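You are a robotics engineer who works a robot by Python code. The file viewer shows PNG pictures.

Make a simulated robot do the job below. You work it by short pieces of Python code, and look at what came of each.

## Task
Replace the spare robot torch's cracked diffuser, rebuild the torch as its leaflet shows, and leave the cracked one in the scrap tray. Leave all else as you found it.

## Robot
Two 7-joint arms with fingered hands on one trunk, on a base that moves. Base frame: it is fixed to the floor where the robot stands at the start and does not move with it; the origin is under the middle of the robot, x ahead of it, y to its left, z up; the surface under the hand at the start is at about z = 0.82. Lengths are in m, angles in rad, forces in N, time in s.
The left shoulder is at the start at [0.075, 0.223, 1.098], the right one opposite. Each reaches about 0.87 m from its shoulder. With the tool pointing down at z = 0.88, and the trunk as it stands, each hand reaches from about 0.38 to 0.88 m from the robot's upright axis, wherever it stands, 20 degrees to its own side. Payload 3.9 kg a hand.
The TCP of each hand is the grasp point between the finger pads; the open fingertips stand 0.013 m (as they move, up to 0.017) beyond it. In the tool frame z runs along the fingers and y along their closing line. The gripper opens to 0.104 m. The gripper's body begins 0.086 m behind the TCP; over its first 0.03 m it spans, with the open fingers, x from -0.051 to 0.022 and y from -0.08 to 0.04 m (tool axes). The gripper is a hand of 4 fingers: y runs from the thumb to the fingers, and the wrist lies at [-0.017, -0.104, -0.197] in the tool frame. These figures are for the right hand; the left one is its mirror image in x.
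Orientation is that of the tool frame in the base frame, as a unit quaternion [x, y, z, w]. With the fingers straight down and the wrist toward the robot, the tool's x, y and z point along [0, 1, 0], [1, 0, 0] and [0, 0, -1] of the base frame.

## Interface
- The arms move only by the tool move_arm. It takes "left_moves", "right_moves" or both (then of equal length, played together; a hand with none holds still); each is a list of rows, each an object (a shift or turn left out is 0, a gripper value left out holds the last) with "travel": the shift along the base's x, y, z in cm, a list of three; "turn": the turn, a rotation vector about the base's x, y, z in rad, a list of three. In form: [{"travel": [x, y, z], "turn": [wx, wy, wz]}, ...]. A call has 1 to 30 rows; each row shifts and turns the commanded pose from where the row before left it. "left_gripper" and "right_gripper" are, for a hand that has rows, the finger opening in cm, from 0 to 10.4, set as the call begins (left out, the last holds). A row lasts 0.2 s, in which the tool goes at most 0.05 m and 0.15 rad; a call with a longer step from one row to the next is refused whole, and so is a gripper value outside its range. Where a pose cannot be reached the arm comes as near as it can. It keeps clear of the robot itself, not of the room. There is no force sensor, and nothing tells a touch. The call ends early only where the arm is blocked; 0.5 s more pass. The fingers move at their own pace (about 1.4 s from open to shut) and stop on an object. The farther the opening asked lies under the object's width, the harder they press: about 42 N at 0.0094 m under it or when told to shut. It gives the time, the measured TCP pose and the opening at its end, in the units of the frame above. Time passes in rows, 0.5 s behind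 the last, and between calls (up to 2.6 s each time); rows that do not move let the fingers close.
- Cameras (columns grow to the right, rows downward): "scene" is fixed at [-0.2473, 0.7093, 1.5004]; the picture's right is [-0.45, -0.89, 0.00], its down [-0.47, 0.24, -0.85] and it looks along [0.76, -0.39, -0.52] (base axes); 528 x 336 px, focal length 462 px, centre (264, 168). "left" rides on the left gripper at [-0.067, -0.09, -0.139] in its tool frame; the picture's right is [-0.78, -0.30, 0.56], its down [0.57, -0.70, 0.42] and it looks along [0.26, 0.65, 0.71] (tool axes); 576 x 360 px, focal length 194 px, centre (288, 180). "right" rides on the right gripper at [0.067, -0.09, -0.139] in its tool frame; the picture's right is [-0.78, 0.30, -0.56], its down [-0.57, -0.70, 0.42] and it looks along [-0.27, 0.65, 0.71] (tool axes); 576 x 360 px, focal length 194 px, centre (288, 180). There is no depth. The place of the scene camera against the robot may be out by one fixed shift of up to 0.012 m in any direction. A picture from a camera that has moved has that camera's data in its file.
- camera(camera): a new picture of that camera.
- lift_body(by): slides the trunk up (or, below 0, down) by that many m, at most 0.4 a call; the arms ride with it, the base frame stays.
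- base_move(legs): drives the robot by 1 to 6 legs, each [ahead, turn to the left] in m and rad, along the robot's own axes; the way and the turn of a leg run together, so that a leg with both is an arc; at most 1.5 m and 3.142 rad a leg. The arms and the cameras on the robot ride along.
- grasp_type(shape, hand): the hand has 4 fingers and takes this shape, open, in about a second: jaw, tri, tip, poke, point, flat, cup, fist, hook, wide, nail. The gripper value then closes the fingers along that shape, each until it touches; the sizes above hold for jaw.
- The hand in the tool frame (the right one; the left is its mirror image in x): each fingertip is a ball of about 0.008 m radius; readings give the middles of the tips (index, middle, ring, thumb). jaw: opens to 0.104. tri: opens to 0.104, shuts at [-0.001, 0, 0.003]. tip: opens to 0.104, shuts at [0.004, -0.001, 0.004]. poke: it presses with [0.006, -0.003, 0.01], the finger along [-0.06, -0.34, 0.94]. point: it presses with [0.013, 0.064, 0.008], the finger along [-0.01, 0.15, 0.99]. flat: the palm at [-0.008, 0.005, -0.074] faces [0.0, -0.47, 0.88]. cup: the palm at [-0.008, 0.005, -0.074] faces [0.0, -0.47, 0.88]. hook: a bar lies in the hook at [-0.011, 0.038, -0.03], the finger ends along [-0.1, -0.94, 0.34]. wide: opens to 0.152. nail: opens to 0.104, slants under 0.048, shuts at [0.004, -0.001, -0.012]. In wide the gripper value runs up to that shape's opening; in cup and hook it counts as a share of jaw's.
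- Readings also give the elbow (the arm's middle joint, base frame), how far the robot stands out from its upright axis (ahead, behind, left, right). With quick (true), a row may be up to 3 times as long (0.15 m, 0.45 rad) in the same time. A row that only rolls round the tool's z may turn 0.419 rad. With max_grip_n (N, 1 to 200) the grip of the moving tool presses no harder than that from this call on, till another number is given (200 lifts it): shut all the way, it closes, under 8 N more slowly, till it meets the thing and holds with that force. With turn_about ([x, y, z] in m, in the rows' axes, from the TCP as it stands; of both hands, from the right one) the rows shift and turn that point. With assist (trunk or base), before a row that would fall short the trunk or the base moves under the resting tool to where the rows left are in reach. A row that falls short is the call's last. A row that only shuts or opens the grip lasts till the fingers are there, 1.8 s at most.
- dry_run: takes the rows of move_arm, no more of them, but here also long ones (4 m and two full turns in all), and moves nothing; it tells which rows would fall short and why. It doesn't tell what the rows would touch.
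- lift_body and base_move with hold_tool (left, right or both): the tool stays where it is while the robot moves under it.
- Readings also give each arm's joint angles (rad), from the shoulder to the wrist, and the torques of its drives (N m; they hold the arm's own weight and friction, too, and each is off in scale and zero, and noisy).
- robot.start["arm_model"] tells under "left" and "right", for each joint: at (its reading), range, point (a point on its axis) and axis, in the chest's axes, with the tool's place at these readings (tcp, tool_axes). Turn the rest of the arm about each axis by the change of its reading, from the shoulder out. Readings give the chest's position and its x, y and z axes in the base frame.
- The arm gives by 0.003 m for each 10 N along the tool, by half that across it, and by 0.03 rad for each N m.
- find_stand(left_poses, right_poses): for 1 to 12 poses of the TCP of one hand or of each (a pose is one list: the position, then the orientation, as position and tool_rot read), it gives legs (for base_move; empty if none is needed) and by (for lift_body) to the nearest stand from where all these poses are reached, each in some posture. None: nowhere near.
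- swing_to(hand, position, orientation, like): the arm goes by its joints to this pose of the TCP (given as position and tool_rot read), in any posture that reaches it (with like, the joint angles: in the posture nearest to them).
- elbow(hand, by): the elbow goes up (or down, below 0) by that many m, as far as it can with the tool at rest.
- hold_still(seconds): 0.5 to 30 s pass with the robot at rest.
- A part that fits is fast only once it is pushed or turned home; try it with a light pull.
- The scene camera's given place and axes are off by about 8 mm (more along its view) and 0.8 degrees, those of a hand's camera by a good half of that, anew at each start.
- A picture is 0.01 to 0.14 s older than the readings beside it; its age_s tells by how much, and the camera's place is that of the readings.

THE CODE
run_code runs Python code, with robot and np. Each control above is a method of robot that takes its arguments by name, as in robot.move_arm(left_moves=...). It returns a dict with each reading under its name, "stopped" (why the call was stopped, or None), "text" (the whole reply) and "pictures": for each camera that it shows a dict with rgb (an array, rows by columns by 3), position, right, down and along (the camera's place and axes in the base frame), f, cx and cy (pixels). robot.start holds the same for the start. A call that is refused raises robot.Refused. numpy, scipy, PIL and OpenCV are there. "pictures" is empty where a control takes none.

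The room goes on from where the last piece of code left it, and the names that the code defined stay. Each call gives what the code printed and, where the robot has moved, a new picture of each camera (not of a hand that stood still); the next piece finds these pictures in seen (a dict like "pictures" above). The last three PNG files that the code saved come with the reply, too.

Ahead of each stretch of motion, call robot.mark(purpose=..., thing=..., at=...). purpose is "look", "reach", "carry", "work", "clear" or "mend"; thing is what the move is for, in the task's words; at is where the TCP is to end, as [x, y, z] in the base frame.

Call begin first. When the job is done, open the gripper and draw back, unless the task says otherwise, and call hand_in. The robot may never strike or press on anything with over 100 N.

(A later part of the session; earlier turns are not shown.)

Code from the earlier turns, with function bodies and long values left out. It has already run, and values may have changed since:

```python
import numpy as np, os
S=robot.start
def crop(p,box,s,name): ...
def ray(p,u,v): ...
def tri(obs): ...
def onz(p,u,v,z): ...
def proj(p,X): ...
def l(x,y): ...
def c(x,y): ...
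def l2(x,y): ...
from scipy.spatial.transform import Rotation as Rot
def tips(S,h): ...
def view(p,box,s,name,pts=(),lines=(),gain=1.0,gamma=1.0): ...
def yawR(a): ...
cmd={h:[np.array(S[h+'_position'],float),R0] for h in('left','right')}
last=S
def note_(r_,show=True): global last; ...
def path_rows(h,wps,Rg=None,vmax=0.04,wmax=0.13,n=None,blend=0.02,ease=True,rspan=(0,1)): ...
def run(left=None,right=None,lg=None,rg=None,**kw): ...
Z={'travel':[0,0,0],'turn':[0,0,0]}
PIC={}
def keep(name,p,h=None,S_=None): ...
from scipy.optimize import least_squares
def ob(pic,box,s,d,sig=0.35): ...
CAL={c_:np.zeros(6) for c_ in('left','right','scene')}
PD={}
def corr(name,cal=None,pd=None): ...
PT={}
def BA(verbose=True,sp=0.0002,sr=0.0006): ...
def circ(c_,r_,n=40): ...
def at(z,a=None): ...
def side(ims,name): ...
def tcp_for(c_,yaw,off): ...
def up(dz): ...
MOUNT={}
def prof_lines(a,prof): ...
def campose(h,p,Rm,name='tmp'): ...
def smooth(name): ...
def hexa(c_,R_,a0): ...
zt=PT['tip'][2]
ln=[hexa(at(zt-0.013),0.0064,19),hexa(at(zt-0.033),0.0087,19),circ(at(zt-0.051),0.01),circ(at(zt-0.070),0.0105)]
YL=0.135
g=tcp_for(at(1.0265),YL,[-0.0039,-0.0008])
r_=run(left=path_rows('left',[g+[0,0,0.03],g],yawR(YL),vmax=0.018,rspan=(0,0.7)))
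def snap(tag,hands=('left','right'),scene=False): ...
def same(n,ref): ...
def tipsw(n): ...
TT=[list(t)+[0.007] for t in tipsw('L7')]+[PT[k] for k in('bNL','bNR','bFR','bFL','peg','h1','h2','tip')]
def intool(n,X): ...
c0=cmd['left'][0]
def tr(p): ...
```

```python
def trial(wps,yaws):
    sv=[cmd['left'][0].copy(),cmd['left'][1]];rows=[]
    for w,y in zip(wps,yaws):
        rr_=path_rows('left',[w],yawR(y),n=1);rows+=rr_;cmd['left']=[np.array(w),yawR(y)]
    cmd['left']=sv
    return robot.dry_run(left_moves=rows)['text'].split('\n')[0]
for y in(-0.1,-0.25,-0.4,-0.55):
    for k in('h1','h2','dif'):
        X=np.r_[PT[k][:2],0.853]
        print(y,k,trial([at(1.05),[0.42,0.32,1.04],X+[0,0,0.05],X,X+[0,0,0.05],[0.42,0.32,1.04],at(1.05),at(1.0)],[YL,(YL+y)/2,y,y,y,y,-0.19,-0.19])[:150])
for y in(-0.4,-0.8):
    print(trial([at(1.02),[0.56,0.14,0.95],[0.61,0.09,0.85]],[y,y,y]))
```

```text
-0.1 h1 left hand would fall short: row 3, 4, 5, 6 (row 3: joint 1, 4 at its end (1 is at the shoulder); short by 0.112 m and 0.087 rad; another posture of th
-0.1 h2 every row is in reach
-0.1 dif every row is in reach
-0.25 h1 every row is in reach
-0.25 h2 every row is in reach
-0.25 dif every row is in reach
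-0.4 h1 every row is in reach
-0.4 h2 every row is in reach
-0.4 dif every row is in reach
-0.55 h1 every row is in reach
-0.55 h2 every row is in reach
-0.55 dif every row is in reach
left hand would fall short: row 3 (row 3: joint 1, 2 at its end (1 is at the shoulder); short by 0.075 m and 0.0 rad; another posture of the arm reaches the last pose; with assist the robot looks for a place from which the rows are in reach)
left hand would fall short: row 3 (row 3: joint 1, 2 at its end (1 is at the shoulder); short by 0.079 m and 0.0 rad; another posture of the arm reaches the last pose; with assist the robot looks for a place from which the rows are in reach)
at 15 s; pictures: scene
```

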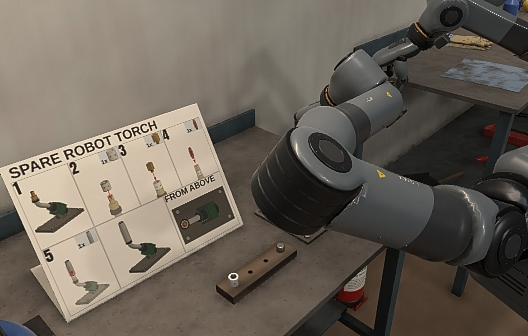

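```python
AM=S['arm_model']
def fk(h,q,chest=(0,0,1.0977)):
    m=AM[h];Rm=np.eye(3);t=np.zeros(3);pts=[]
    for i in range(7):
        a=np.array(m['axis'][i]);p=np.array(m['point'][i]);pts.append(Rm@p+t)
        Ri=Rot.from_rotvec(a/np.linalg.norm(a)*(q[i]-m['at'][i])).as_matrix()
        t=t+Rm@(p-Ri@p);Rm=Rm@Ri
    return Rm@np.array(m['tcp'])+t+chest,Rm@np.array(m['tool_axes']).T,np.array(pts)+chest
print(fk('left',last['left_joint angles']))
def iks(h,p,Rg,chest=(0,0,1.0977),n=40,seed=0):
    rng=np.random.default_rng(seed);lo,hi=np.array(AM[h]['range']).T;out=[]
    for k in range(n):
        q0=rng.uniform(lo,hi)
        f=lambda q:np.r_[fk(h,q,chest)[0]-p,0.3*(Rot.from_matrix(fk(h,q,chest)[1])*Rg.inv()).as_rotvec()]
        s_=least_squares(f,q0,bounds=(lo,hi),max_nfev=60)
        if s_.cost<1e-8: out.append(np.r_[s_.x,fk(h,s_.x,chest)[2][3]])
    return np.array(sorted(out,key=lambda r:r[-1]))
h1=np.r_[PT['h1'][:2],0.856];h2=np.r_[PT['h2'][:2],0.853];hd=np.r_[PT['dif'][:2],0.853];U=np.array([0,0,0.05])
for yb in(-0.3,-0.45):
  for yt in(-0.3,-0.8):
    print(yb,yt,trial([at(1.05),[0.42,0.32,1.04],h1+U,h1,h1+U,[0.42,0.32,1.04],at(1.04),at(1.005),at(1.03),[0.42,0.32,1.02],h2+U,h2,h2+U,[0.42,0.32,1.02],at(1.02),at(0.988),at(1.02),[0.56,0.14,0.95],[0.61,0.09,0.85]],[YL,-0.2,yb,yb,yb,-0.25,-0.19,-0.19,-0.19,yb,yb,yb,yb,yb,-0.3,-0.3,-0.3,yt,yt]))
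for nm,p_,y in[('tray',[0.61,0.09,0.85],-0.6),('dif on torch',at(0.988),-0.4),('tip',at(1.05),0.135)]:
    print(nm);print(np.round(iks('left',np.array(p_),yawR(y),n=24),2))
```

```text
(array([0.4528, 0.2189, 1.0337]), array([[-0.1342,  0.991 ,  0.0009],
       [ 0.9909,  0.1342,  0.0041],
       [ 0.0039,  0.0014, -1.    ]]), array([[0.0698, 0.1534, 1.0978],
       [0.065 , 0.2227, 1.0983],
       [0.0683, 0.3004, 1.1367],
       [0.1035, 0.476 , 1.2357],
       [0.1825, 0.3951, 1.2329],
       [0.347 , 0.2207, 1.2301],
       [0.3798, 0.2253, 1.1863]]))
-0.3 -0.3 left hand would fall short: row 19 (row 19: joint 1, 2 at its end (1 is at the shoulder); short by 0.076 m and 0.0 rad; another posture of the arm reaches the last pose; with assist the robot looks for a place from which the rows are in reach)
-0.3 -0.8 left hand would fall short: row 19 (row 19: joint 1, 2 at its end (1 is at the shoulder); short by 0.079 m and 0.0 rad; another posture of the arm reaches the last pose; with assist the robot looks for a place from which the rows are in reach)
-0.45 -0.3 left hand would fall short: row 19 (row 19: joint 1, 2 at its end (1 is at the shoulder); short by 0.076 m and 0.0 rad; another posture of the arm reaches the last pose; with assist the robot looks for a place from which the rows are in reach)
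-0.45 -0.8 left hand would fall short: row 19 (row 19: joint 1, 2 at its end (1 is at the shoulder); short by 0.079 m and 0.0 rad; another posture of the arm reaches the last pose; with assist the robot looks for a place from which the rows are in reach)
tray
[[ 0.6   0.48 -0.21  1.6  -2.39  1.41  2.98  0.27  0.33  0.91]
 [ 0.61  0.51 -0.24  1.59 -2.36  1.39  3.    0.27  0.34  0.91]
 [ 0.93  0.98 -0.99  1.92  0.99 -1.02  0.54  0.29  0.41  1.03]
 [ 1.09  1.07 -1.2   1.93  1.04 -0.89  0.62  0.29  0.42  1.07]
 [ 1.77  1.05 -2.01  1.57 -1.27  0.43 -3.    0.32  0.38  1.2 ]
 [ 2.1   0.88 -2.53  1.86  0.64 -0.07  1.66  0.32  0.32  1.27]
 [ 2.11  0.87 -2.56  1.84  0.51 -0.04  1.79  0.32  0.32  1.27]]
dif on torch
[[ 0.36  0.61  0.06  2.51  0.89 -1.99  0.38  0.2   0.38  0.89]
 [ 0.36  0.62  0.06  2.51  0.9  -1.98  0.38  0.2   0.38  0.89]
 [ 0.36  0.62  0.06  2.51  0.9  -1.98  0.38  0.2   0.38  0.89]
 [ 0.36  0.83  0.24  2.19 -2.04  1.81 -3.    0.19  0.43  0.93]
 [-0.25  1.85  0.47  2.51  1.51 -0.94  0.69  0.09  0.5   1.18]
 [ 0.18  2.17 -0.12  2.18 -1.12  0.67 -2.99  0.09  0.46  1.26]
 [ 2.71 -0.4   2.56  2.2  -1.38 -1.3  -1.54  0.2  -0.01  1.28]
 [ 2.72 -0.39  2.56  2.2  -1.38 -1.29 -1.54  0.2  -0.01  1.28]
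 [ 0.16  2.45 -0.23  2.23 -0.72  0.45  3.    0.08  0.41  1.32]
 [ 0.16  2.47 -0.24  2.23 -0.68  0.43  2.97  0.08  0.41  1.32]
 [ 0.15  2.51 -0.26  2.25 -0.59  0.4   2.89  0.08  0.4   1.33]]
tip
[[ 1.07  1.73 -0.56  2.2  -1.63  1.44 -2.16  0.15  0.49  1.19]
 [-0.79  2.    1.21  2.47  1.48 -1.27  1.31  0.11  0.48  1.22]
 [ 2.03  1.82 -1.61  2.23 -1.6   1.29 -2.15  0.13  0.48  1.23]]
at 15 s; pictures: scene
```

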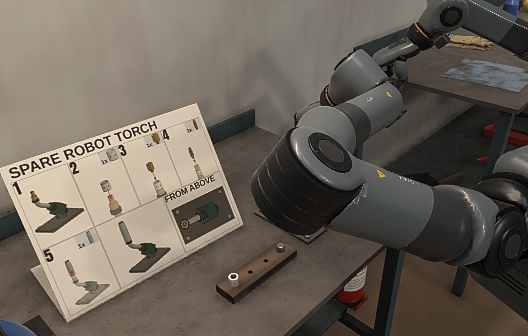

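```python
def mv(v): return {'travel':[float(x*100) for x in v],'turn':[0,0,0]}
r_=run(left=[mv([-0.0006,0.001,-0.0007])],lg=1.7);print(r_['left_fingertips'])
r_=run(left=[Z],lg=0,max_grip_n=15);print(r_['left_fingertips'],r_['left_joint torques'])
G_TIP=(cmd['left'][0].copy(),cmd['left'][1])
snap('8');same('R8','R6')
TT=[list(t)+[0.007] for t in tipsw('L8')]+[PT[k] for k in('bNL','bNR','bFR','tip')]
view(corr('L8'),(260,175,350,260),12,'a.png',TT,gamma=0.6)
view(corr('R8'),(105,25,195,120),11,'b.png',TT,gamma=0.6)
```

```text
# 10 t 15.6 stopped None pics []
  left [0.4526, 0.2198, 1.0269] err mm [ 1.  -1.4  1.1] rot [ 0.003  0.    -0.003] w 0.021 elbow [0.1076, 0.4761, 1.2302]
  right [0.5206, 0.0006, 1.0845] err mm [ 0.6  0.6 -0.5] rot [-0.002 -0.004  0.   ] w 0.0138 elbow [0.3328, -0.3727, 1.1499]
[[-0.008, 0.0131, 0.0029], [0.0113, -0.0042, -0.0461], [0.0298, -0.0076, -0.0536], [0.0001, -0.0145, 0.0019]]
# 11 t 16.3 stopped None pics []
  left [0.4525, 0.2196, 1.0266] err mm [ 0.9 -1.6  0.8] rot [ 0.003  0.    -0.003] w 0.0153 elbow [0.1023, 0.4751, 1.2293]
  right [0.5204, 0.0005, 1.0846] err mm [ 0.4  0.5 -0.4] rot [-0.002 -0.004  0.   ] w 0.0138 elbow [0.3328, -0.3727, 1.1499]
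[[-0.0082, 0.0097, 0.0032], [0.0112, -0.0033, -0.0523], [0.0299, -0.0069, -0.0599], [-0.0002, -0.0121, 0.0009]] [6.56, 5.8, 7.62, -6.05, -1.46, 0.12, 0.02]
L8 tcp_s [0.4518 0.2197 1.027 ] -cmd [ 0.1 -1.4  1.2] [ 0.0048  0.0013 -0.003 ]
R8 tcp_s [0.5206 0.0005 1.084 ] -cmd [ 0.6  0.5 -1. ] [-0.0005 -0.0034 -0.0006]
at 16 s; pictures: scene, left, a.png, b.png
```

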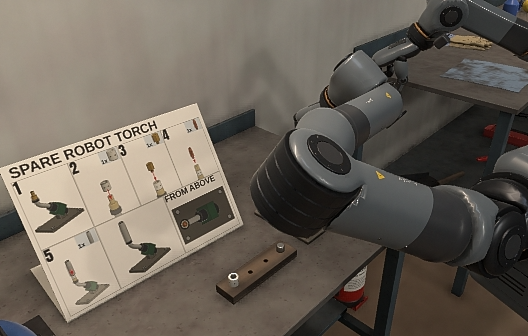

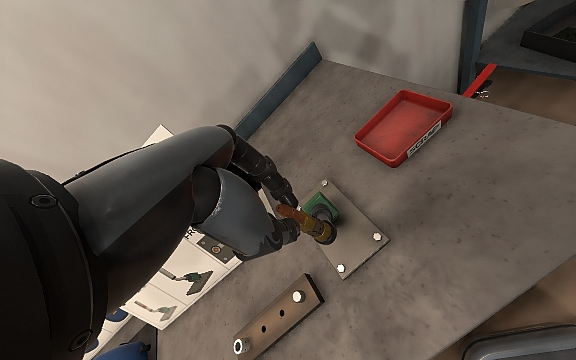

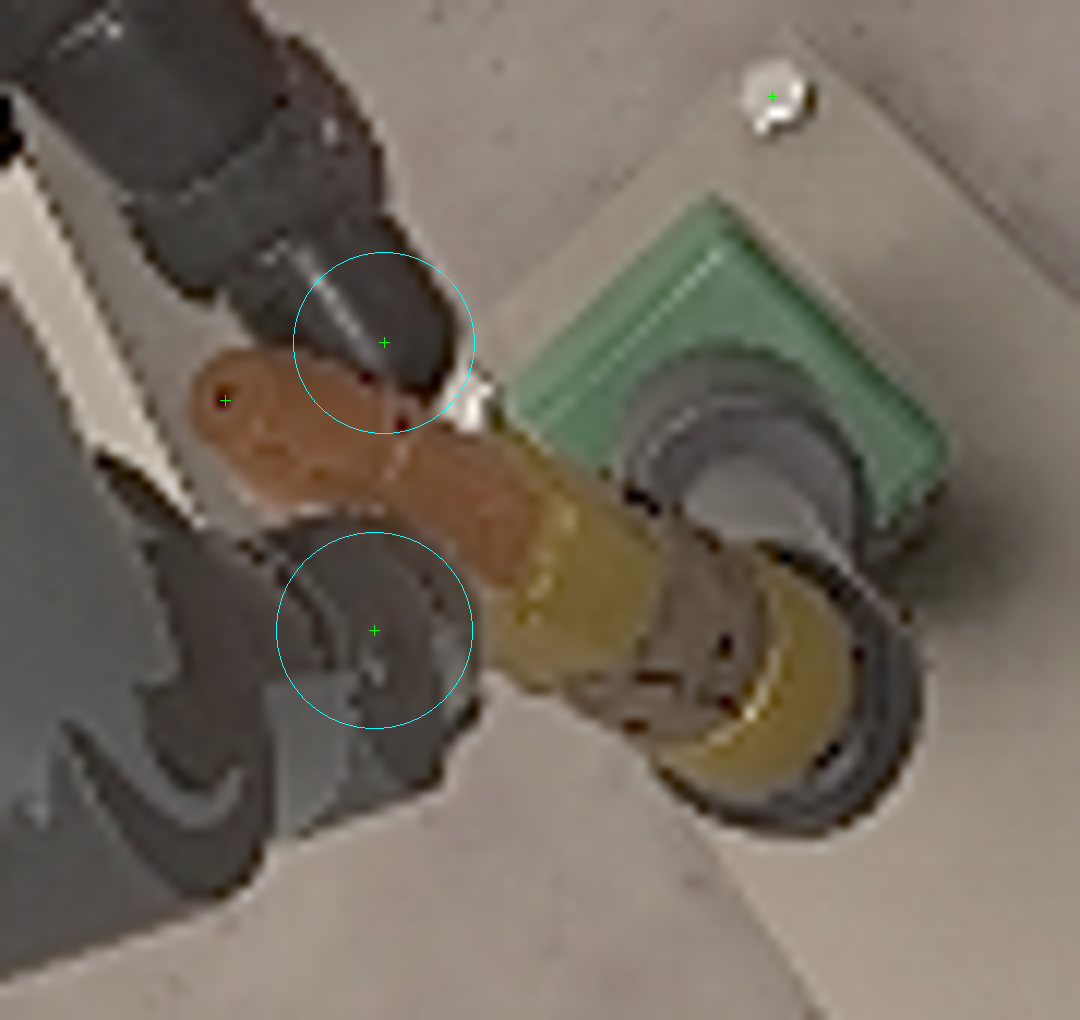

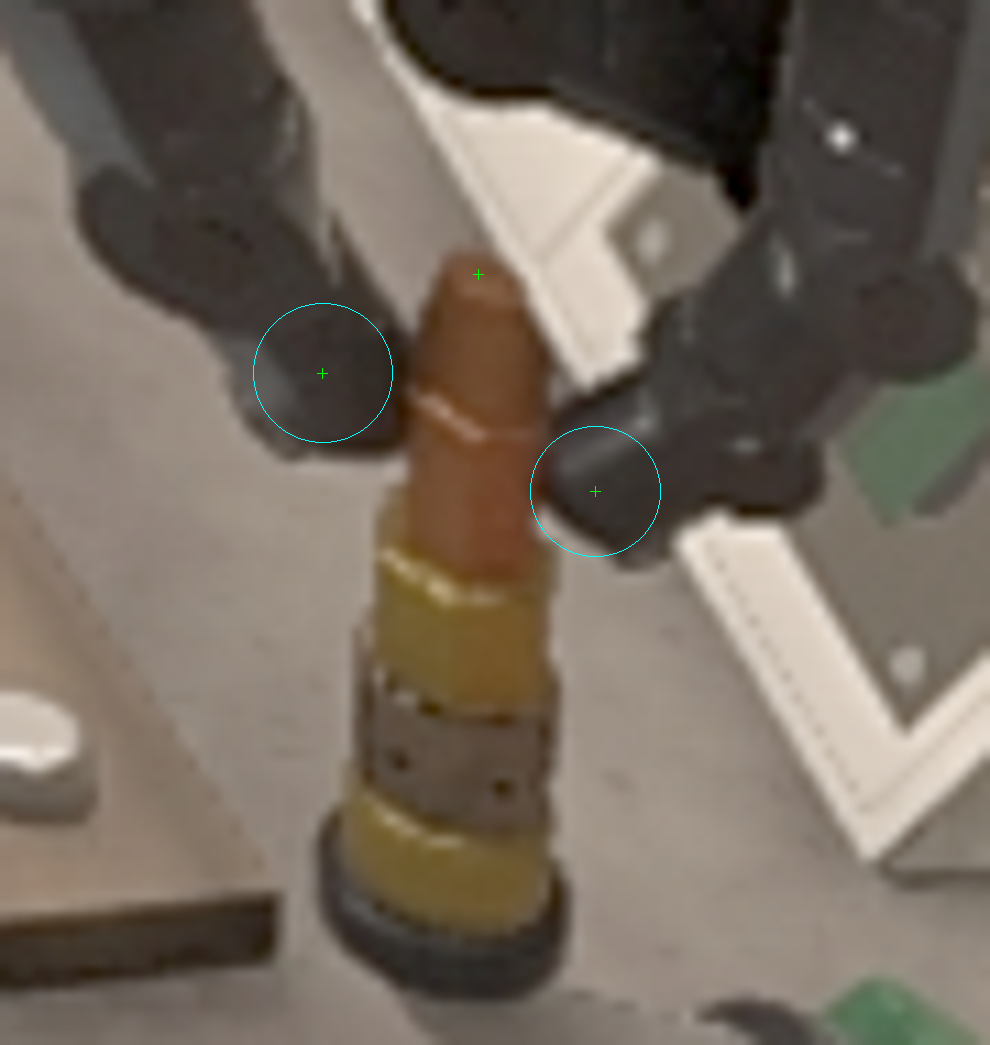

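```python
robot.mark(purpose='work',thing='contact tip: pull it out',at=list(G_TIP[0]+[0,0,0.02]))
r_=run(left=[up(0.002),up(0.003),up(0.004),up(0.005),up(0.006)]);print(r_['left_fingertips'],r_['left_joint torques'])
snap('9');same('R9','R6')
TT=[list(t)+[0.007] for t in tipsw('L9')]+[PT[k] for k in('bNL','bNR','bFR')]
view(corr('L9'),(260,175,350,260),12,'a.png',TT,gamma=0.6)
view(corr('R9'),(105,10,195,120),11,'b.png',TT,gamma=0.6)
```

```text
# 12 t 17.8 stopped None pics []
  left [0.4545, 0.2199, 1.0498] err mm [ 2.9 -1.3  4. ] rot [ 0.003 -0.005 -0.001] w 0.0091 elbow [0.104, 0.4754, 1.2342]
  right [0.5197, -0.0002, 1.0844] err mm [-0.3 -0.2 -0.6] rot [-0.002 -0.004  0.   ] w 0.0138 elbow [0.3328, -0.3727, 1.1499]
[[-0.0071, 0.0031, 0.0008], [0.0105, -0.0027, -0.0574], [0.0301, -0.0044, -0.0644], [0.0023, 0.0004, -0.0024]] [6.39, 6.09, 7.43, -3.9, -0.26, 0.78, 0.07]
L9 tcp_s [0.4544 0.2201 1.0501] -cmd [ 2.8 -1.1  4.3] [ 0.0053 -0.0047 -0.0007]
R9 tcp_s [0.52   0.0003 1.0837] -cmd [-0.   0.3 -1.3] [-0.0012 -0.0031 -0.0003]
at 18 s; pictures: scene, left, a.png, b.png
```

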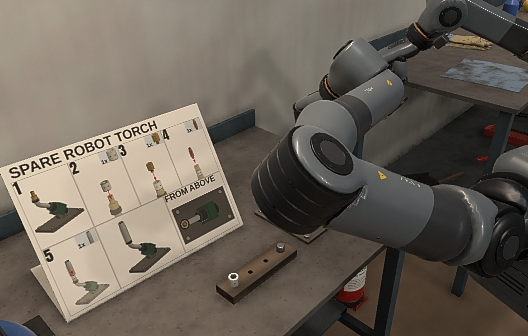

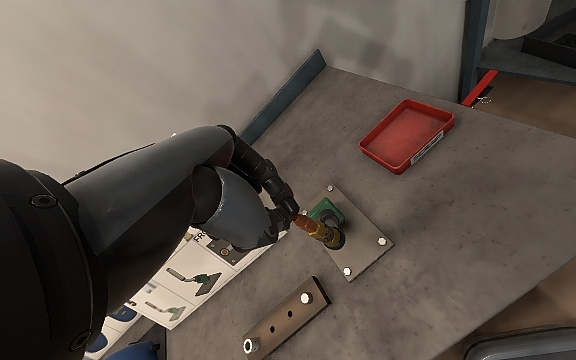

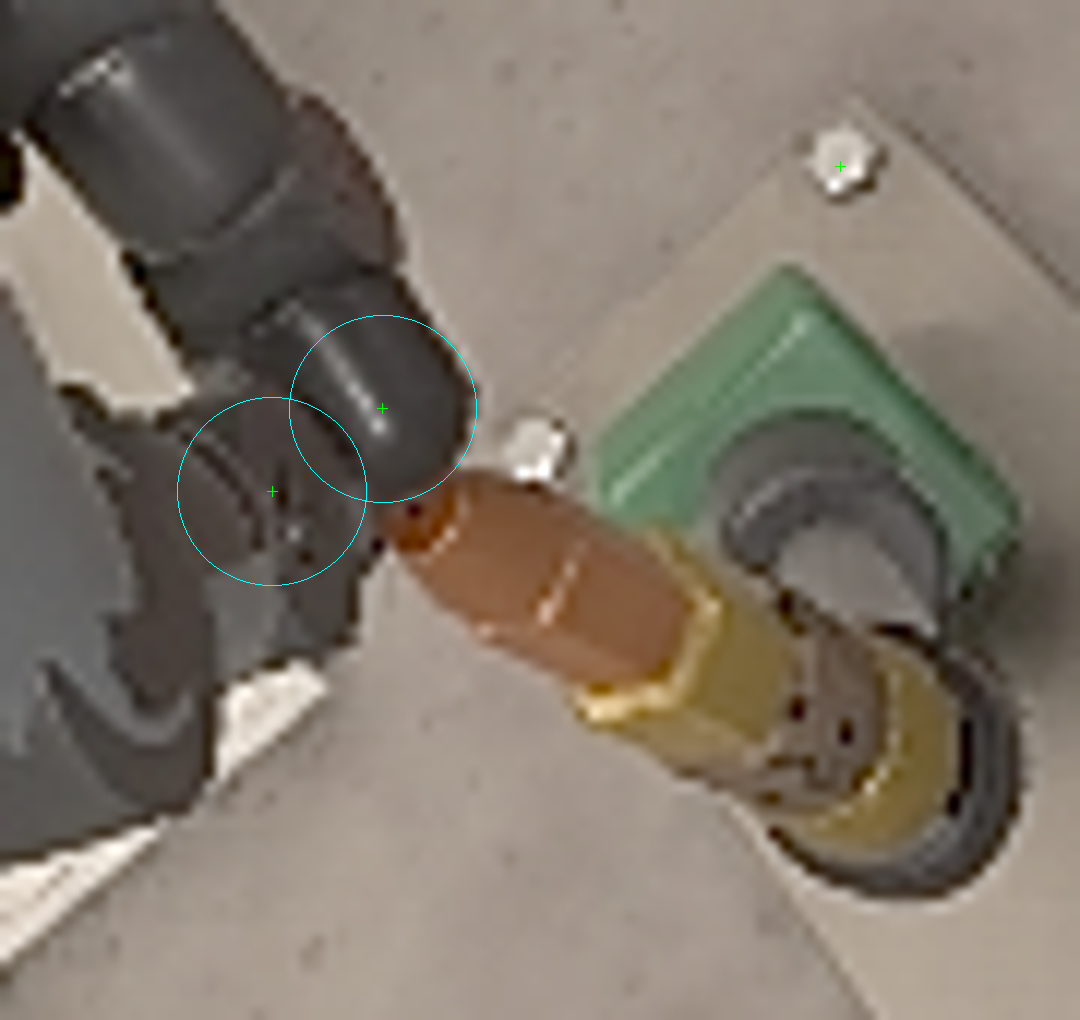

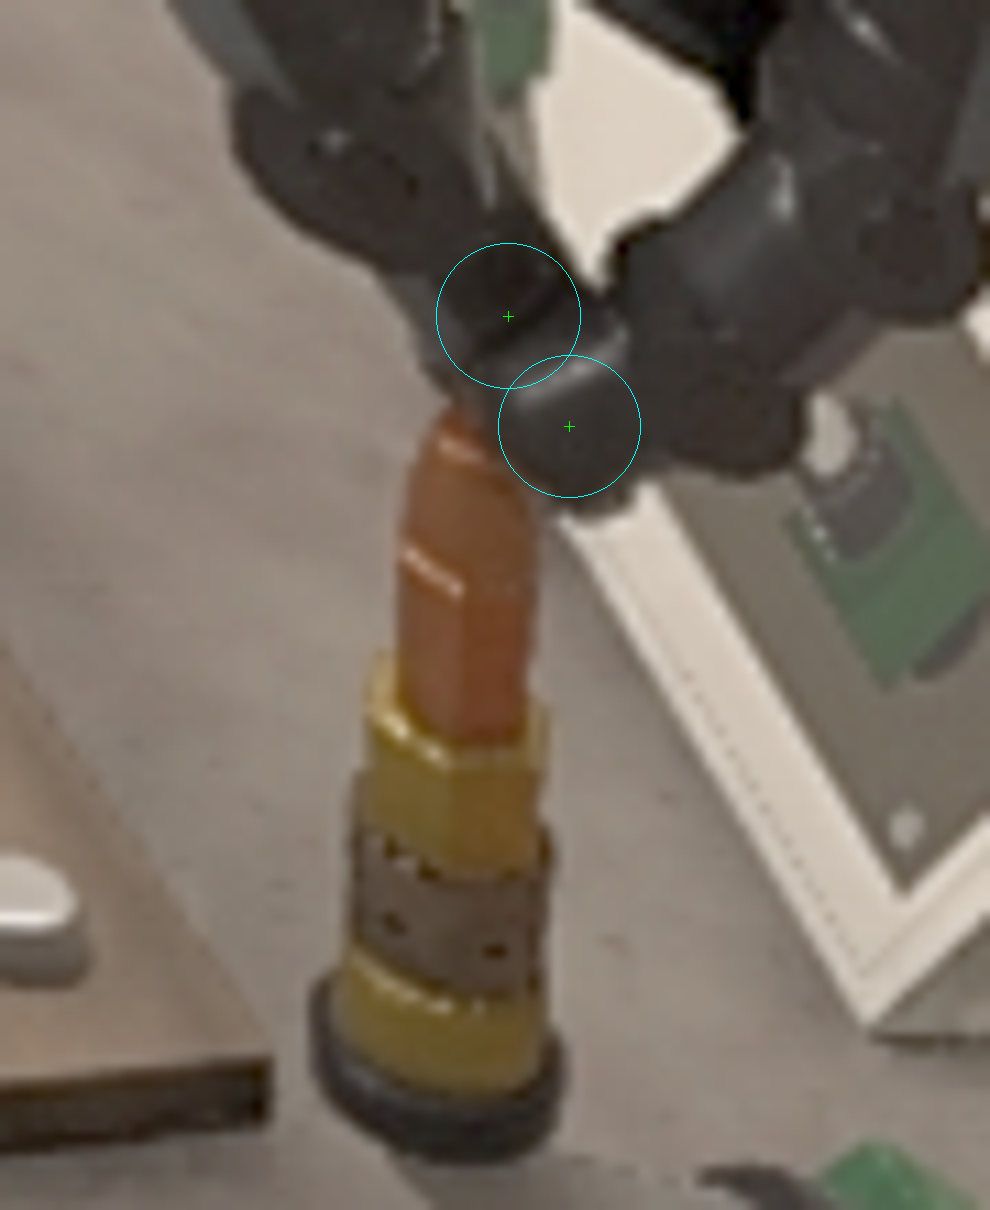

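```python
OFFT=[-0.0042,-0.0010]
YL=-0.89
g=tcp_for(at(1.0222),YL,OFFT)+[-0.0003,0.001,0];print(g)
robot.mark(purpose='mend',thing='contact tip: grip again after the slip',at=list(g))
rows=[Z]+path_rows('left',[g+[0,0,0.012],g],yawR(YL),vmax=0.02,wmax=0.145,rspan=(0,0.9))
print(len(rows),robot.dry_run(left_moves=rows+[{'turn':[0,0,1.0]}])['text'])
r_=run(left=rows,lg=2.6);print(r_['left_fingertips'],r_['left_joint angles'],r_['left_joint torques'])
snap('10');same('R10','R6')
TT=[list(t)+[0.007] for t in tipsw('L10')]+[PT[k] for k in('bNL','bNR','bFR','bFL','tip')]
view(corr('L10'),(250,160,410,310),7,'a.png',TT,gamma=0.6)
view(corr('R10'),(105,10,195,120),10,'b.png',TT,gamma=0.6)
print(intool('L10',at(1.02)))
```

```text
[0.4553 0.219  1.0222]
11 every row is in reach
left fingertips at the last pose, as now bent (base frame): [[0.46, 0.211, 1.023], [0.452, 0.228, 1.081], [0.449, 0.247, 1.088], [0.457, 0.219, 1.026]]
# 13 t 20.9 stopped None pics []
  left [0.4564, 0.219, 1.0224] err mm [1.1 0.  0.2] rot [-0.001 -0.004 -0.002] w 0.0276 elbow [0.0972, 0.4837, 1.2125]
  right [0.5192, -0.0005, 1.0848] err mm [-0.8 -0.5 -0.2] rot [-0.002 -0.004  0.   ] w 0.0136 elbow [0.3328, -0.3727, 1.1499]
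[[-0.0098, 0.0198, 0.0045], [0.0107, -0.0031, -0.0463], [0.0301, -0.0066, -0.0541], [-0.0001, -0.0213, 0.0032]] [-0.192, 1.96, 0.541, 2.264, 2.164, -0.925, -0.143] [6.45, 7.48, 8.55, -4.96, -0.67, 0.78, 0.0]
L10 tcp_s [0.456  0.2183 1.0233] -cmd [ 0.7 -0.7  1.1] [ 0.0009 -0.0045 -0.0022]
R10 tcp_s [0.5197 0.0004 1.0846] -cmd [-0.3  0.4 -0.4] [-0.     -0.0035 -0.0004]
[-0.0047 -0.0011  0.0033]
at 21 s; pictures: scene, left, a.png, b.png
```

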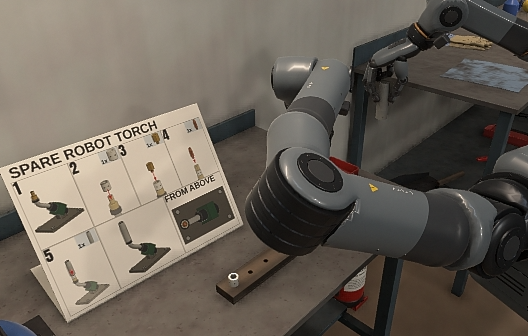

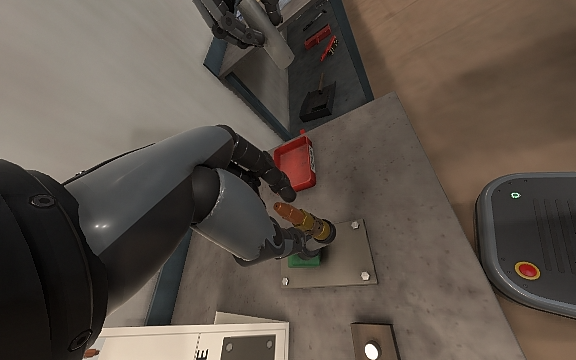

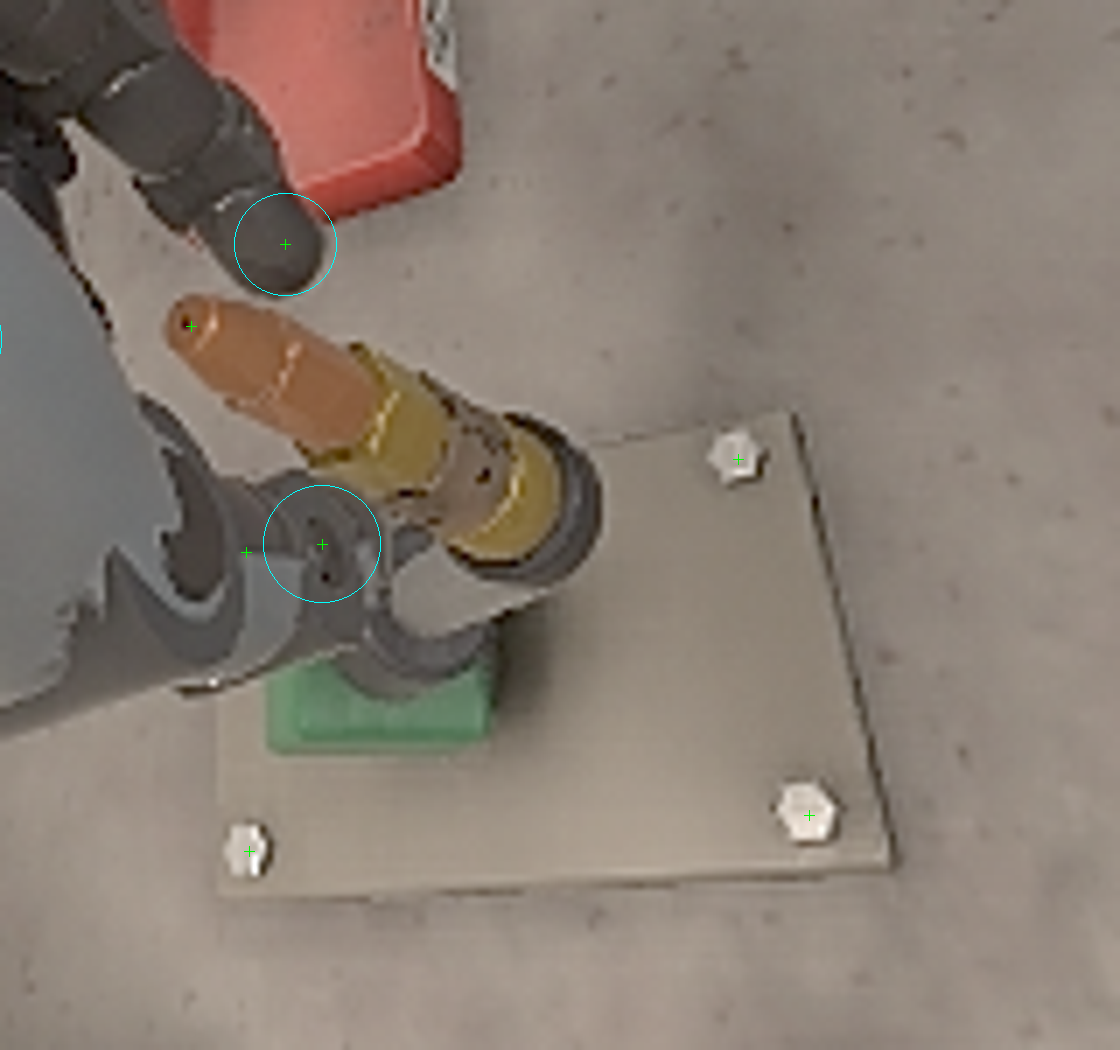

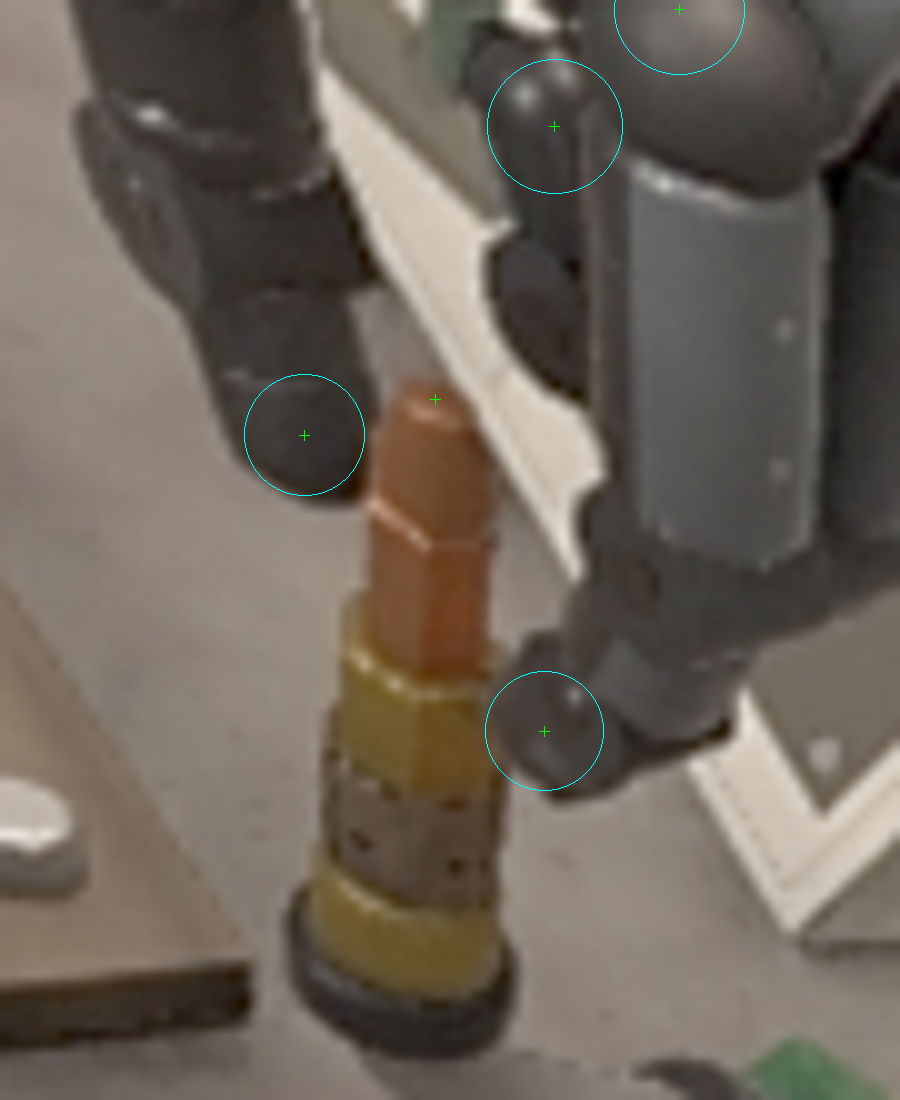

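```python
ob('L10',(250,160),7,dict(bNL=(807,812),bNR=(736,456),bFL=(246,850),tip=(186,323)),0.25)
BA(verbose=False,sp=0.0005,sr=0.0012);ax=PT['tip'][:2].copy();print(PT['tip'],intool('L10',at(1.02)))
r_=run(left=[Z,Z,Z],lg=0,max_grip_n=30);print(r_['left_fingertips'],r_['left_joint torques'])
snap('11');same('R11','R6')
robot.mark(purpose='work',thing='contact tip: loosen it',at=list(cmd['left'][0]+[0,0,0.004]))
r_=run(left=[up(0.002),up(0.002)]);print(r_['left_fingertips'],r_['left_joint torques'])
snap('12');same('R12','R6')
side([view(corr(n),(265,180,345,255),8,None,gamma=0.6) for n in('L11','L12')],'a.png')
side([view(corr(n),(120,25,180,120),11,None,gamma=0.6) for n in('R11','R12')],'b.png')
```

```text
[0.4517 0.2159 1.0433] [-0.0048 -0.0007  0.0029]
# 14 t 23.0 stopped None pics []
  left [0.4609, 0.2153, 1.0218] err mm [ 5.6 -3.7 -0.4] rot [-0.008 -0.003 -0.002] w 0.0047 elbow [0.0983, 0.4853, 1.2133]
  right [0.522, -0.0016, 1.0826] err mm [ 2.  -1.6 -2.4] rot [ 0.     0.    -0.001] w 0.0136 elbow [0.3328, -0.3727, 1.1499]
[[-0.0068, 0.0034, 0.0018], [0.0109, -0.0008, -0.0518], [0.0302, -0.0064, -0.0633], [0.0047, 0.0076, -0.005]] [7.06, 6.65, 8.03, -4.66, -0.68, -1.63, -0.19]
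L11 tcp_s [0.4607 0.2148 1.0227] -cmd [ 5.4 -4.2  0.5] [-0.0065 -0.0029 -0.0016]
R11 tcp_s [ 0.522  -0.0015  1.0828] -cmd [ 2.  -1.5 -2.2] [ 0.001  -0.0006 -0.0014]
# 15 t 23.8 stopped None pics []
  left [0.4614, 0.215, 1.0223] err mm [ 6.1 -4.  -3.9] rot [-0.006 -0.     0.   ] w 0.0046 elbow [0.1004, 0.4838, 1.2133]
  right [0.5225, -0.002, 1.0824] err mm [ 2.5 -2.  -2.6] rot [ 0.     0.    -0.001] w 0.0136 elbow [0.3328, -0.3727, 1.1499]
[[-0.0071, 0.0051, 0.0022], [0.0113, 0.0, -0.0523], [0.03, -0.0049, -0.0645], [0.0042, 0.0071, -0.005]] [8.22, 7.17, 9.61, -6.05, -1.08, -1.59, -0.13]
L12 tcp_s [0.4609 0.2157 1.0235] -cmd [ 5.6 -3.2 -2.7] [-0.0043  0.     -0.0003]
R12 tcp_s [ 0.5226 -0.0018  1.0817] -cmd [ 2.6 -1.8 -3.3] [ 0.0006  0.0003 -0.0009]
at 24 s; pictures: scene, left, a.png, b.png
```

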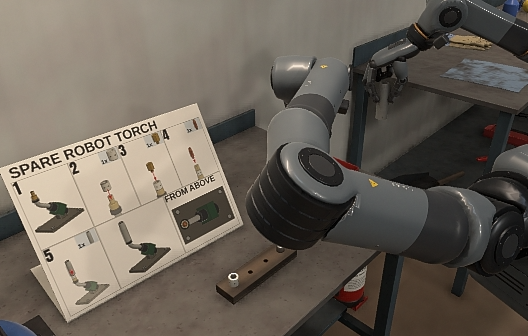

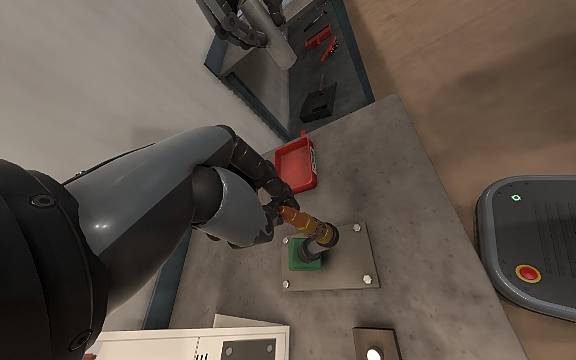

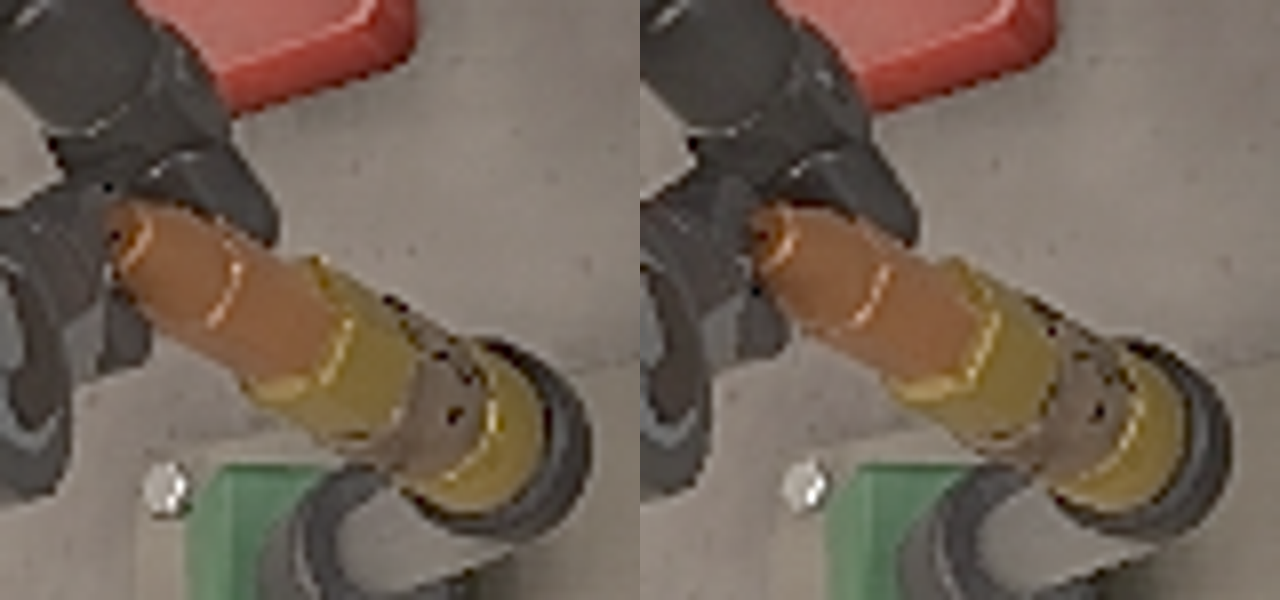

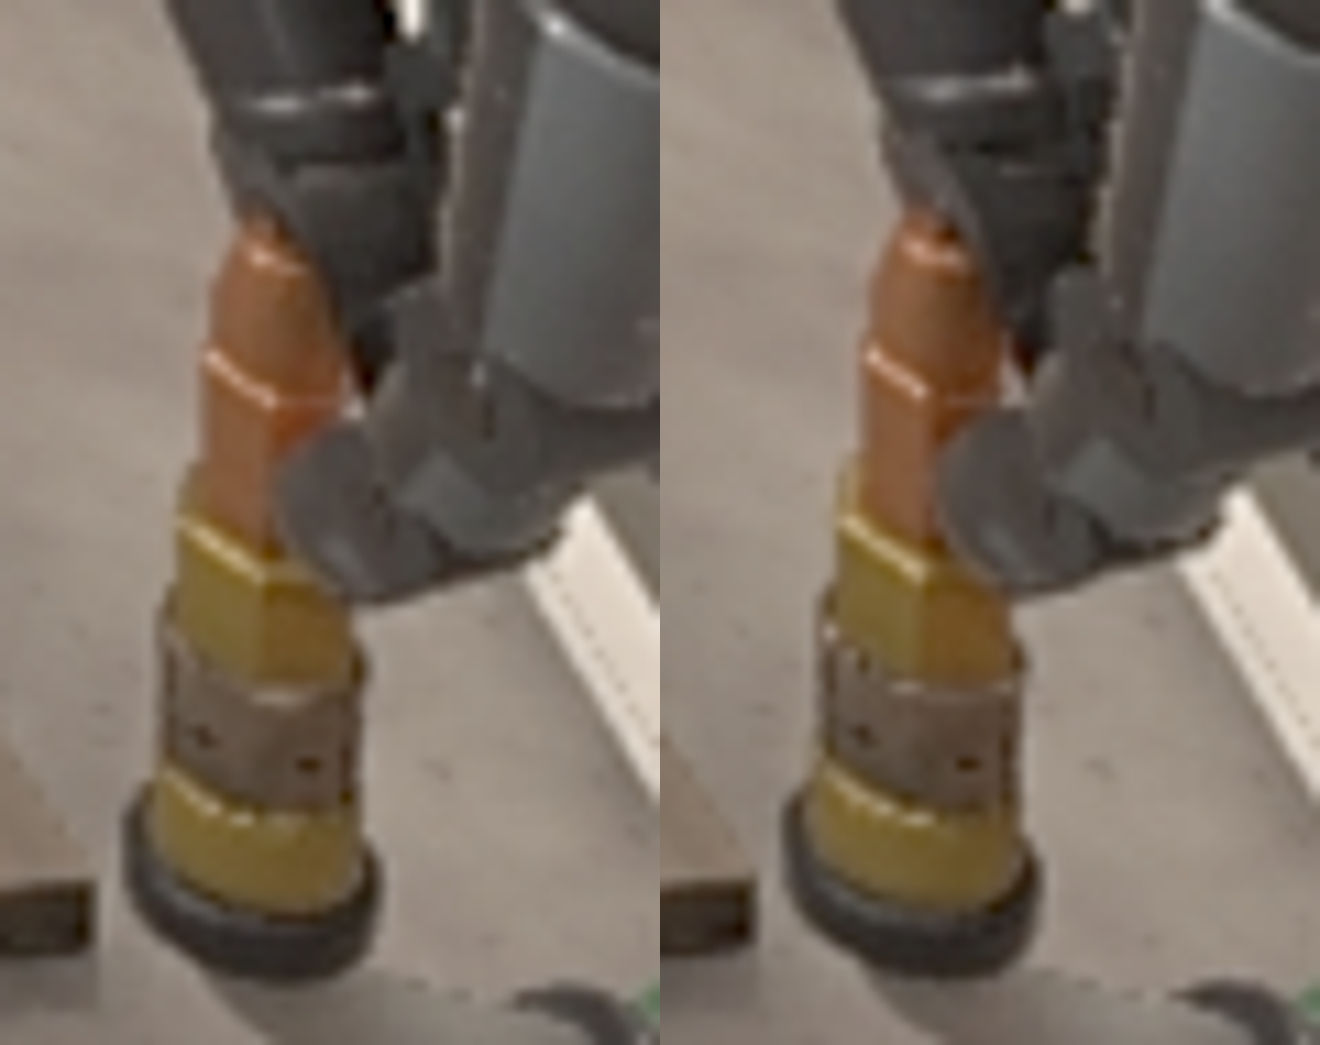

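```python
OFF3=[0.0015,0.0]
YL=-1.24
g=tcp_for(at(1.0222),YL,OFF3)+[-0.0006,0.0007,0];print(g)
robot.mark(purpose='mend',thing='contact tip: three-finger grip after the pinch slipped',at=list(g))
r_=note_(robot.grasp_type(shape='tri',hand='left'));print(r_['left_fingertips'])
rows=path_rows('left',[g],yawR(YL),n=5)
r_=run(left=rows,lg=2.4);print(r_['left_fingertips'],r_['left_joint angles'],r_['left_joint torques'])
snap('13');same('R13','R6')
TT=[list(t)+[0.007] for t in tipsw('L13')]+[PT[k] for k in('bNL','bNR','bFR','bFL','tip')]
view(corr('L13'),(250,160,410,310),7,'a.png',TT,gamma=0.6)
view(corr('R13'),(35,10,235,185),6,'b.png',TT,gamma=0.6)
print(intool('L13',at(1.02)))
```

```text
[0.4497 0.2161 1.0222]
# 16 t 24.7 stopped None pics []
  left [0.4564, 0.2181, 1.0267] err mm [ 1.1 -0.9  0.5] rot [ 0.002 -0.006  0.   ] w 0.0968 elbow [0.0994, 0.4836, 1.2105]
  right [0.5195, 0.002, 1.0839] err mm [-0.5  2.  -1.1] rot [ 0.001 -0.003  0.002] w 0.0136 elbow [0.3312, -0.3732, 1.1461]
[[-0.0118, 0.0566, 0.0035], [0.0108, 0.0575, 0.0042], [0.0302, -0.0065, -0.055], [0.0017, -0.0554, 0.0035]]
# 17 t 26.3 stopped None pics []
  left [0.4507, 0.2147, 1.0216] err mm [ 1.  -1.4 -0.6] rot [ 0.003 -0.008 -0.005] w 0.027 elbow [0.1162, 0.4639, 1.2446]
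  right [0.5201, 0.0003, 1.0852] err mm [0.1 0.3 0.2] rot [ 0.001 -0.003  0.   ] w 0.0136 elbow [0.3307, -0.377, 1.1476]
[[-0.0077, 0.0191, 0.0029], [0.0106, 0.0199, 0.0029], [0.03, -0.007, -0.0542], [0.0003, -0.0216, 0.0024]] [-0.365, 2.107, 0.67, 2.089, 2.541, -0.993, -0.703] [7.42, 6.14, 8.09, -5.57, -0.32, 0.44, 0.07]
L13 tcp_s [0.4511 0.2146 1.0227] -cmd [ 1.4 -1.5  0.5] [ 0.0027 -0.0092 -0.0054]
R13 tcp_s [0.5202 0.0006 1.0846] -cmd [ 0.2  0.6 -0.4] [ 0.0005 -0.0024  0.0005]
[ 0.001  -0.0011  0.0028]
at 26 s; pictures: scene, left, a.png, b.png
```

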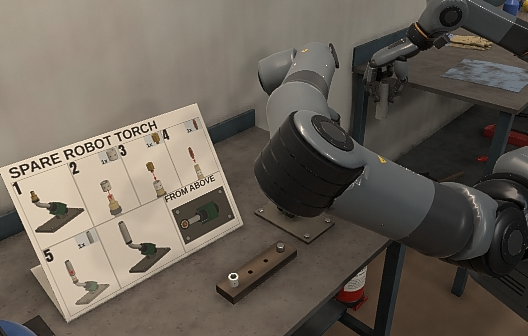

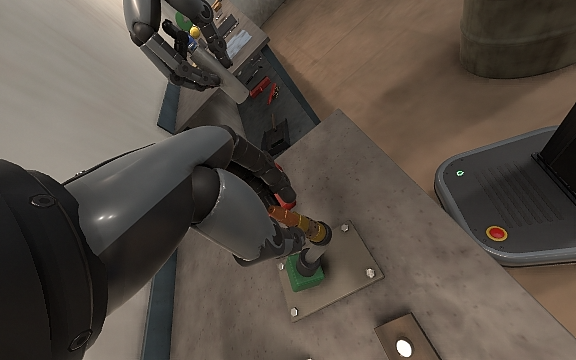

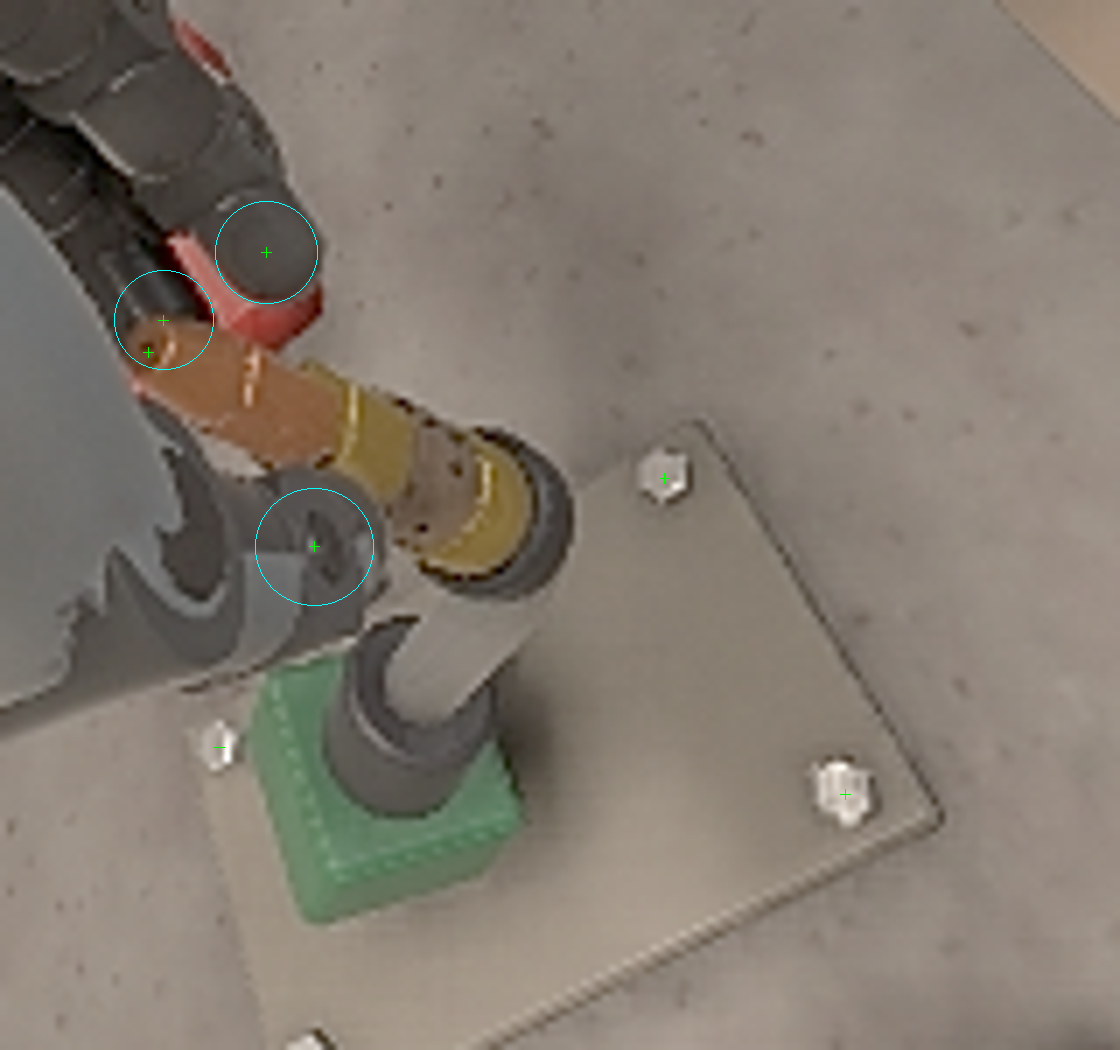

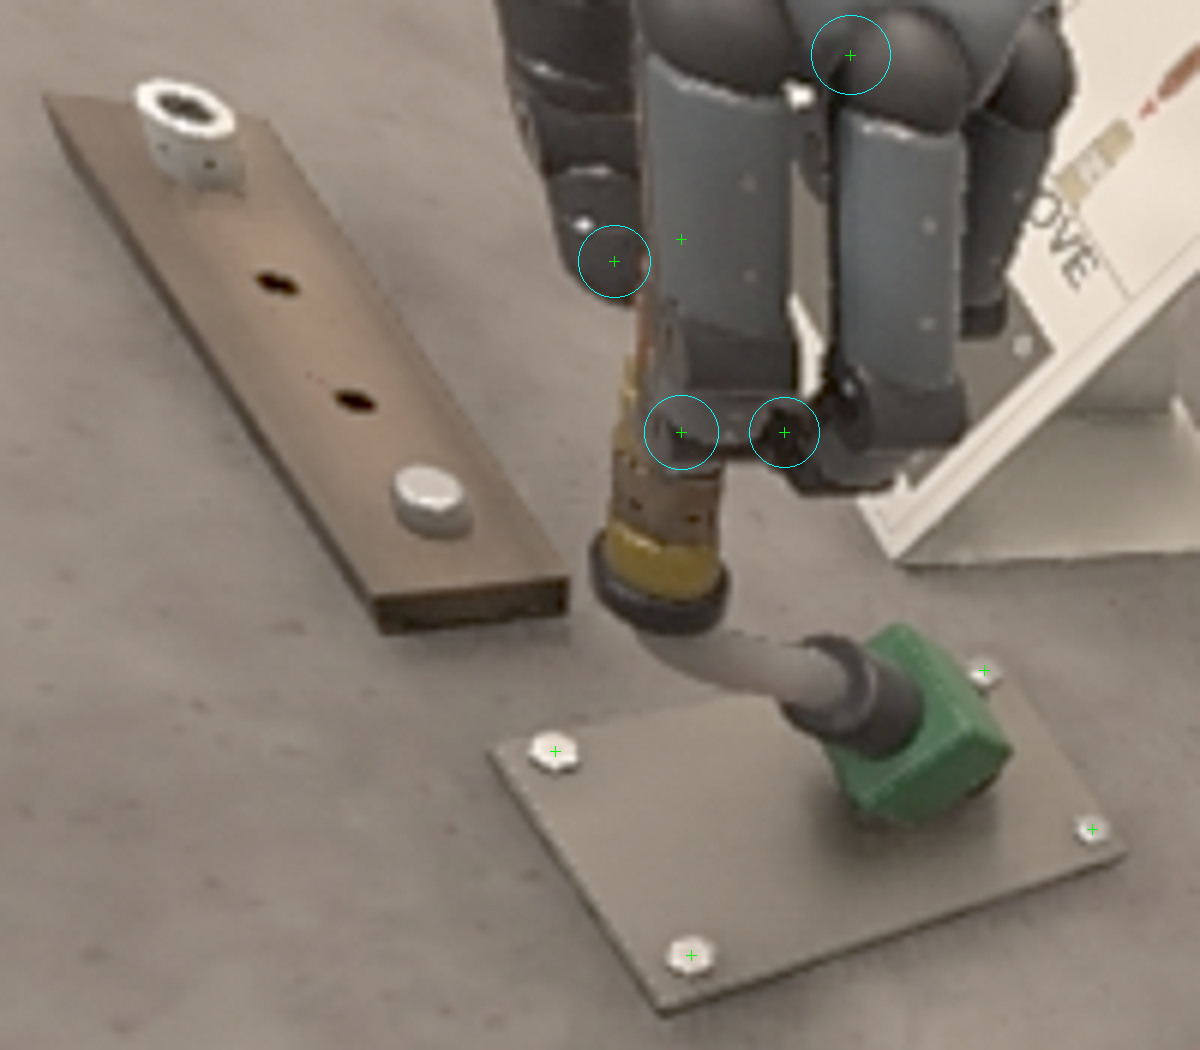

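```python
ob('L13',(250,160),7,dict(bNL=(843,792),bNR=(664,475),bFR=(218,746),tip=(149,350)),0.25)
r_=run(left=[mv([-0.0004,0.0012,0]),Z,Z],lg=0,max_grip_n=20);print(r_['left_fingertips'],r_['left_joint torques'])
snap('14');same('R14','R6')
print(intool('L14',at(1.02)))
TT=[list(t)+[0.007] for t in tipsw('L14')]+[PT[k] for k in('bNL','bNR','bFR','bFL','tip')]
side([view(corr('L14'),(255,175,345,255),9,None,TT,gamma=0.6),view(corr('R14'),(120,15,190,120),9,None,TT,gamma=0.6)],'a.png')
```

```text
# 18 t 27.4 stopped None pics []
  left [0.4518, 0.2153, 1.0221] err mm [ 2.5 -2.  -0.1] rot [ 0.001 -0.008 -0.005] w 0.0033 elbow [0.1143, 0.4697, 1.2413]
  right [0.52, -0.0001, 1.0853] err mm [ 0.  -0.1  0.3] rot [ 0.001 -0.003  0.   ] w 0.0136 elbow [0.3307, -0.377, 1.1476]
[[-0.008, 0.0097, 0.0039], [0.0113, 0.008, 0.0045], [0.03, -0.007, -0.0542], [0.0, -0.0138, 0.0024]] [7.31, 6.09, 7.71, -5.82, -0.55, 0.25, -0.02]
L14 tcp_s [0.4515 0.215  1.0231] -cmd [ 2.3 -2.4  0.9] [ 0.0014 -0.0091 -0.0044]
R14 tcp_s [0.5201 0.0002 1.0847] -cmd [ 0.1  0.2 -0.3] [ 0.0007 -0.0024  0.0004]
[ 0.0004 -0.0009  0.0031]
at 27 s; pictures: scene, left, a.png
```

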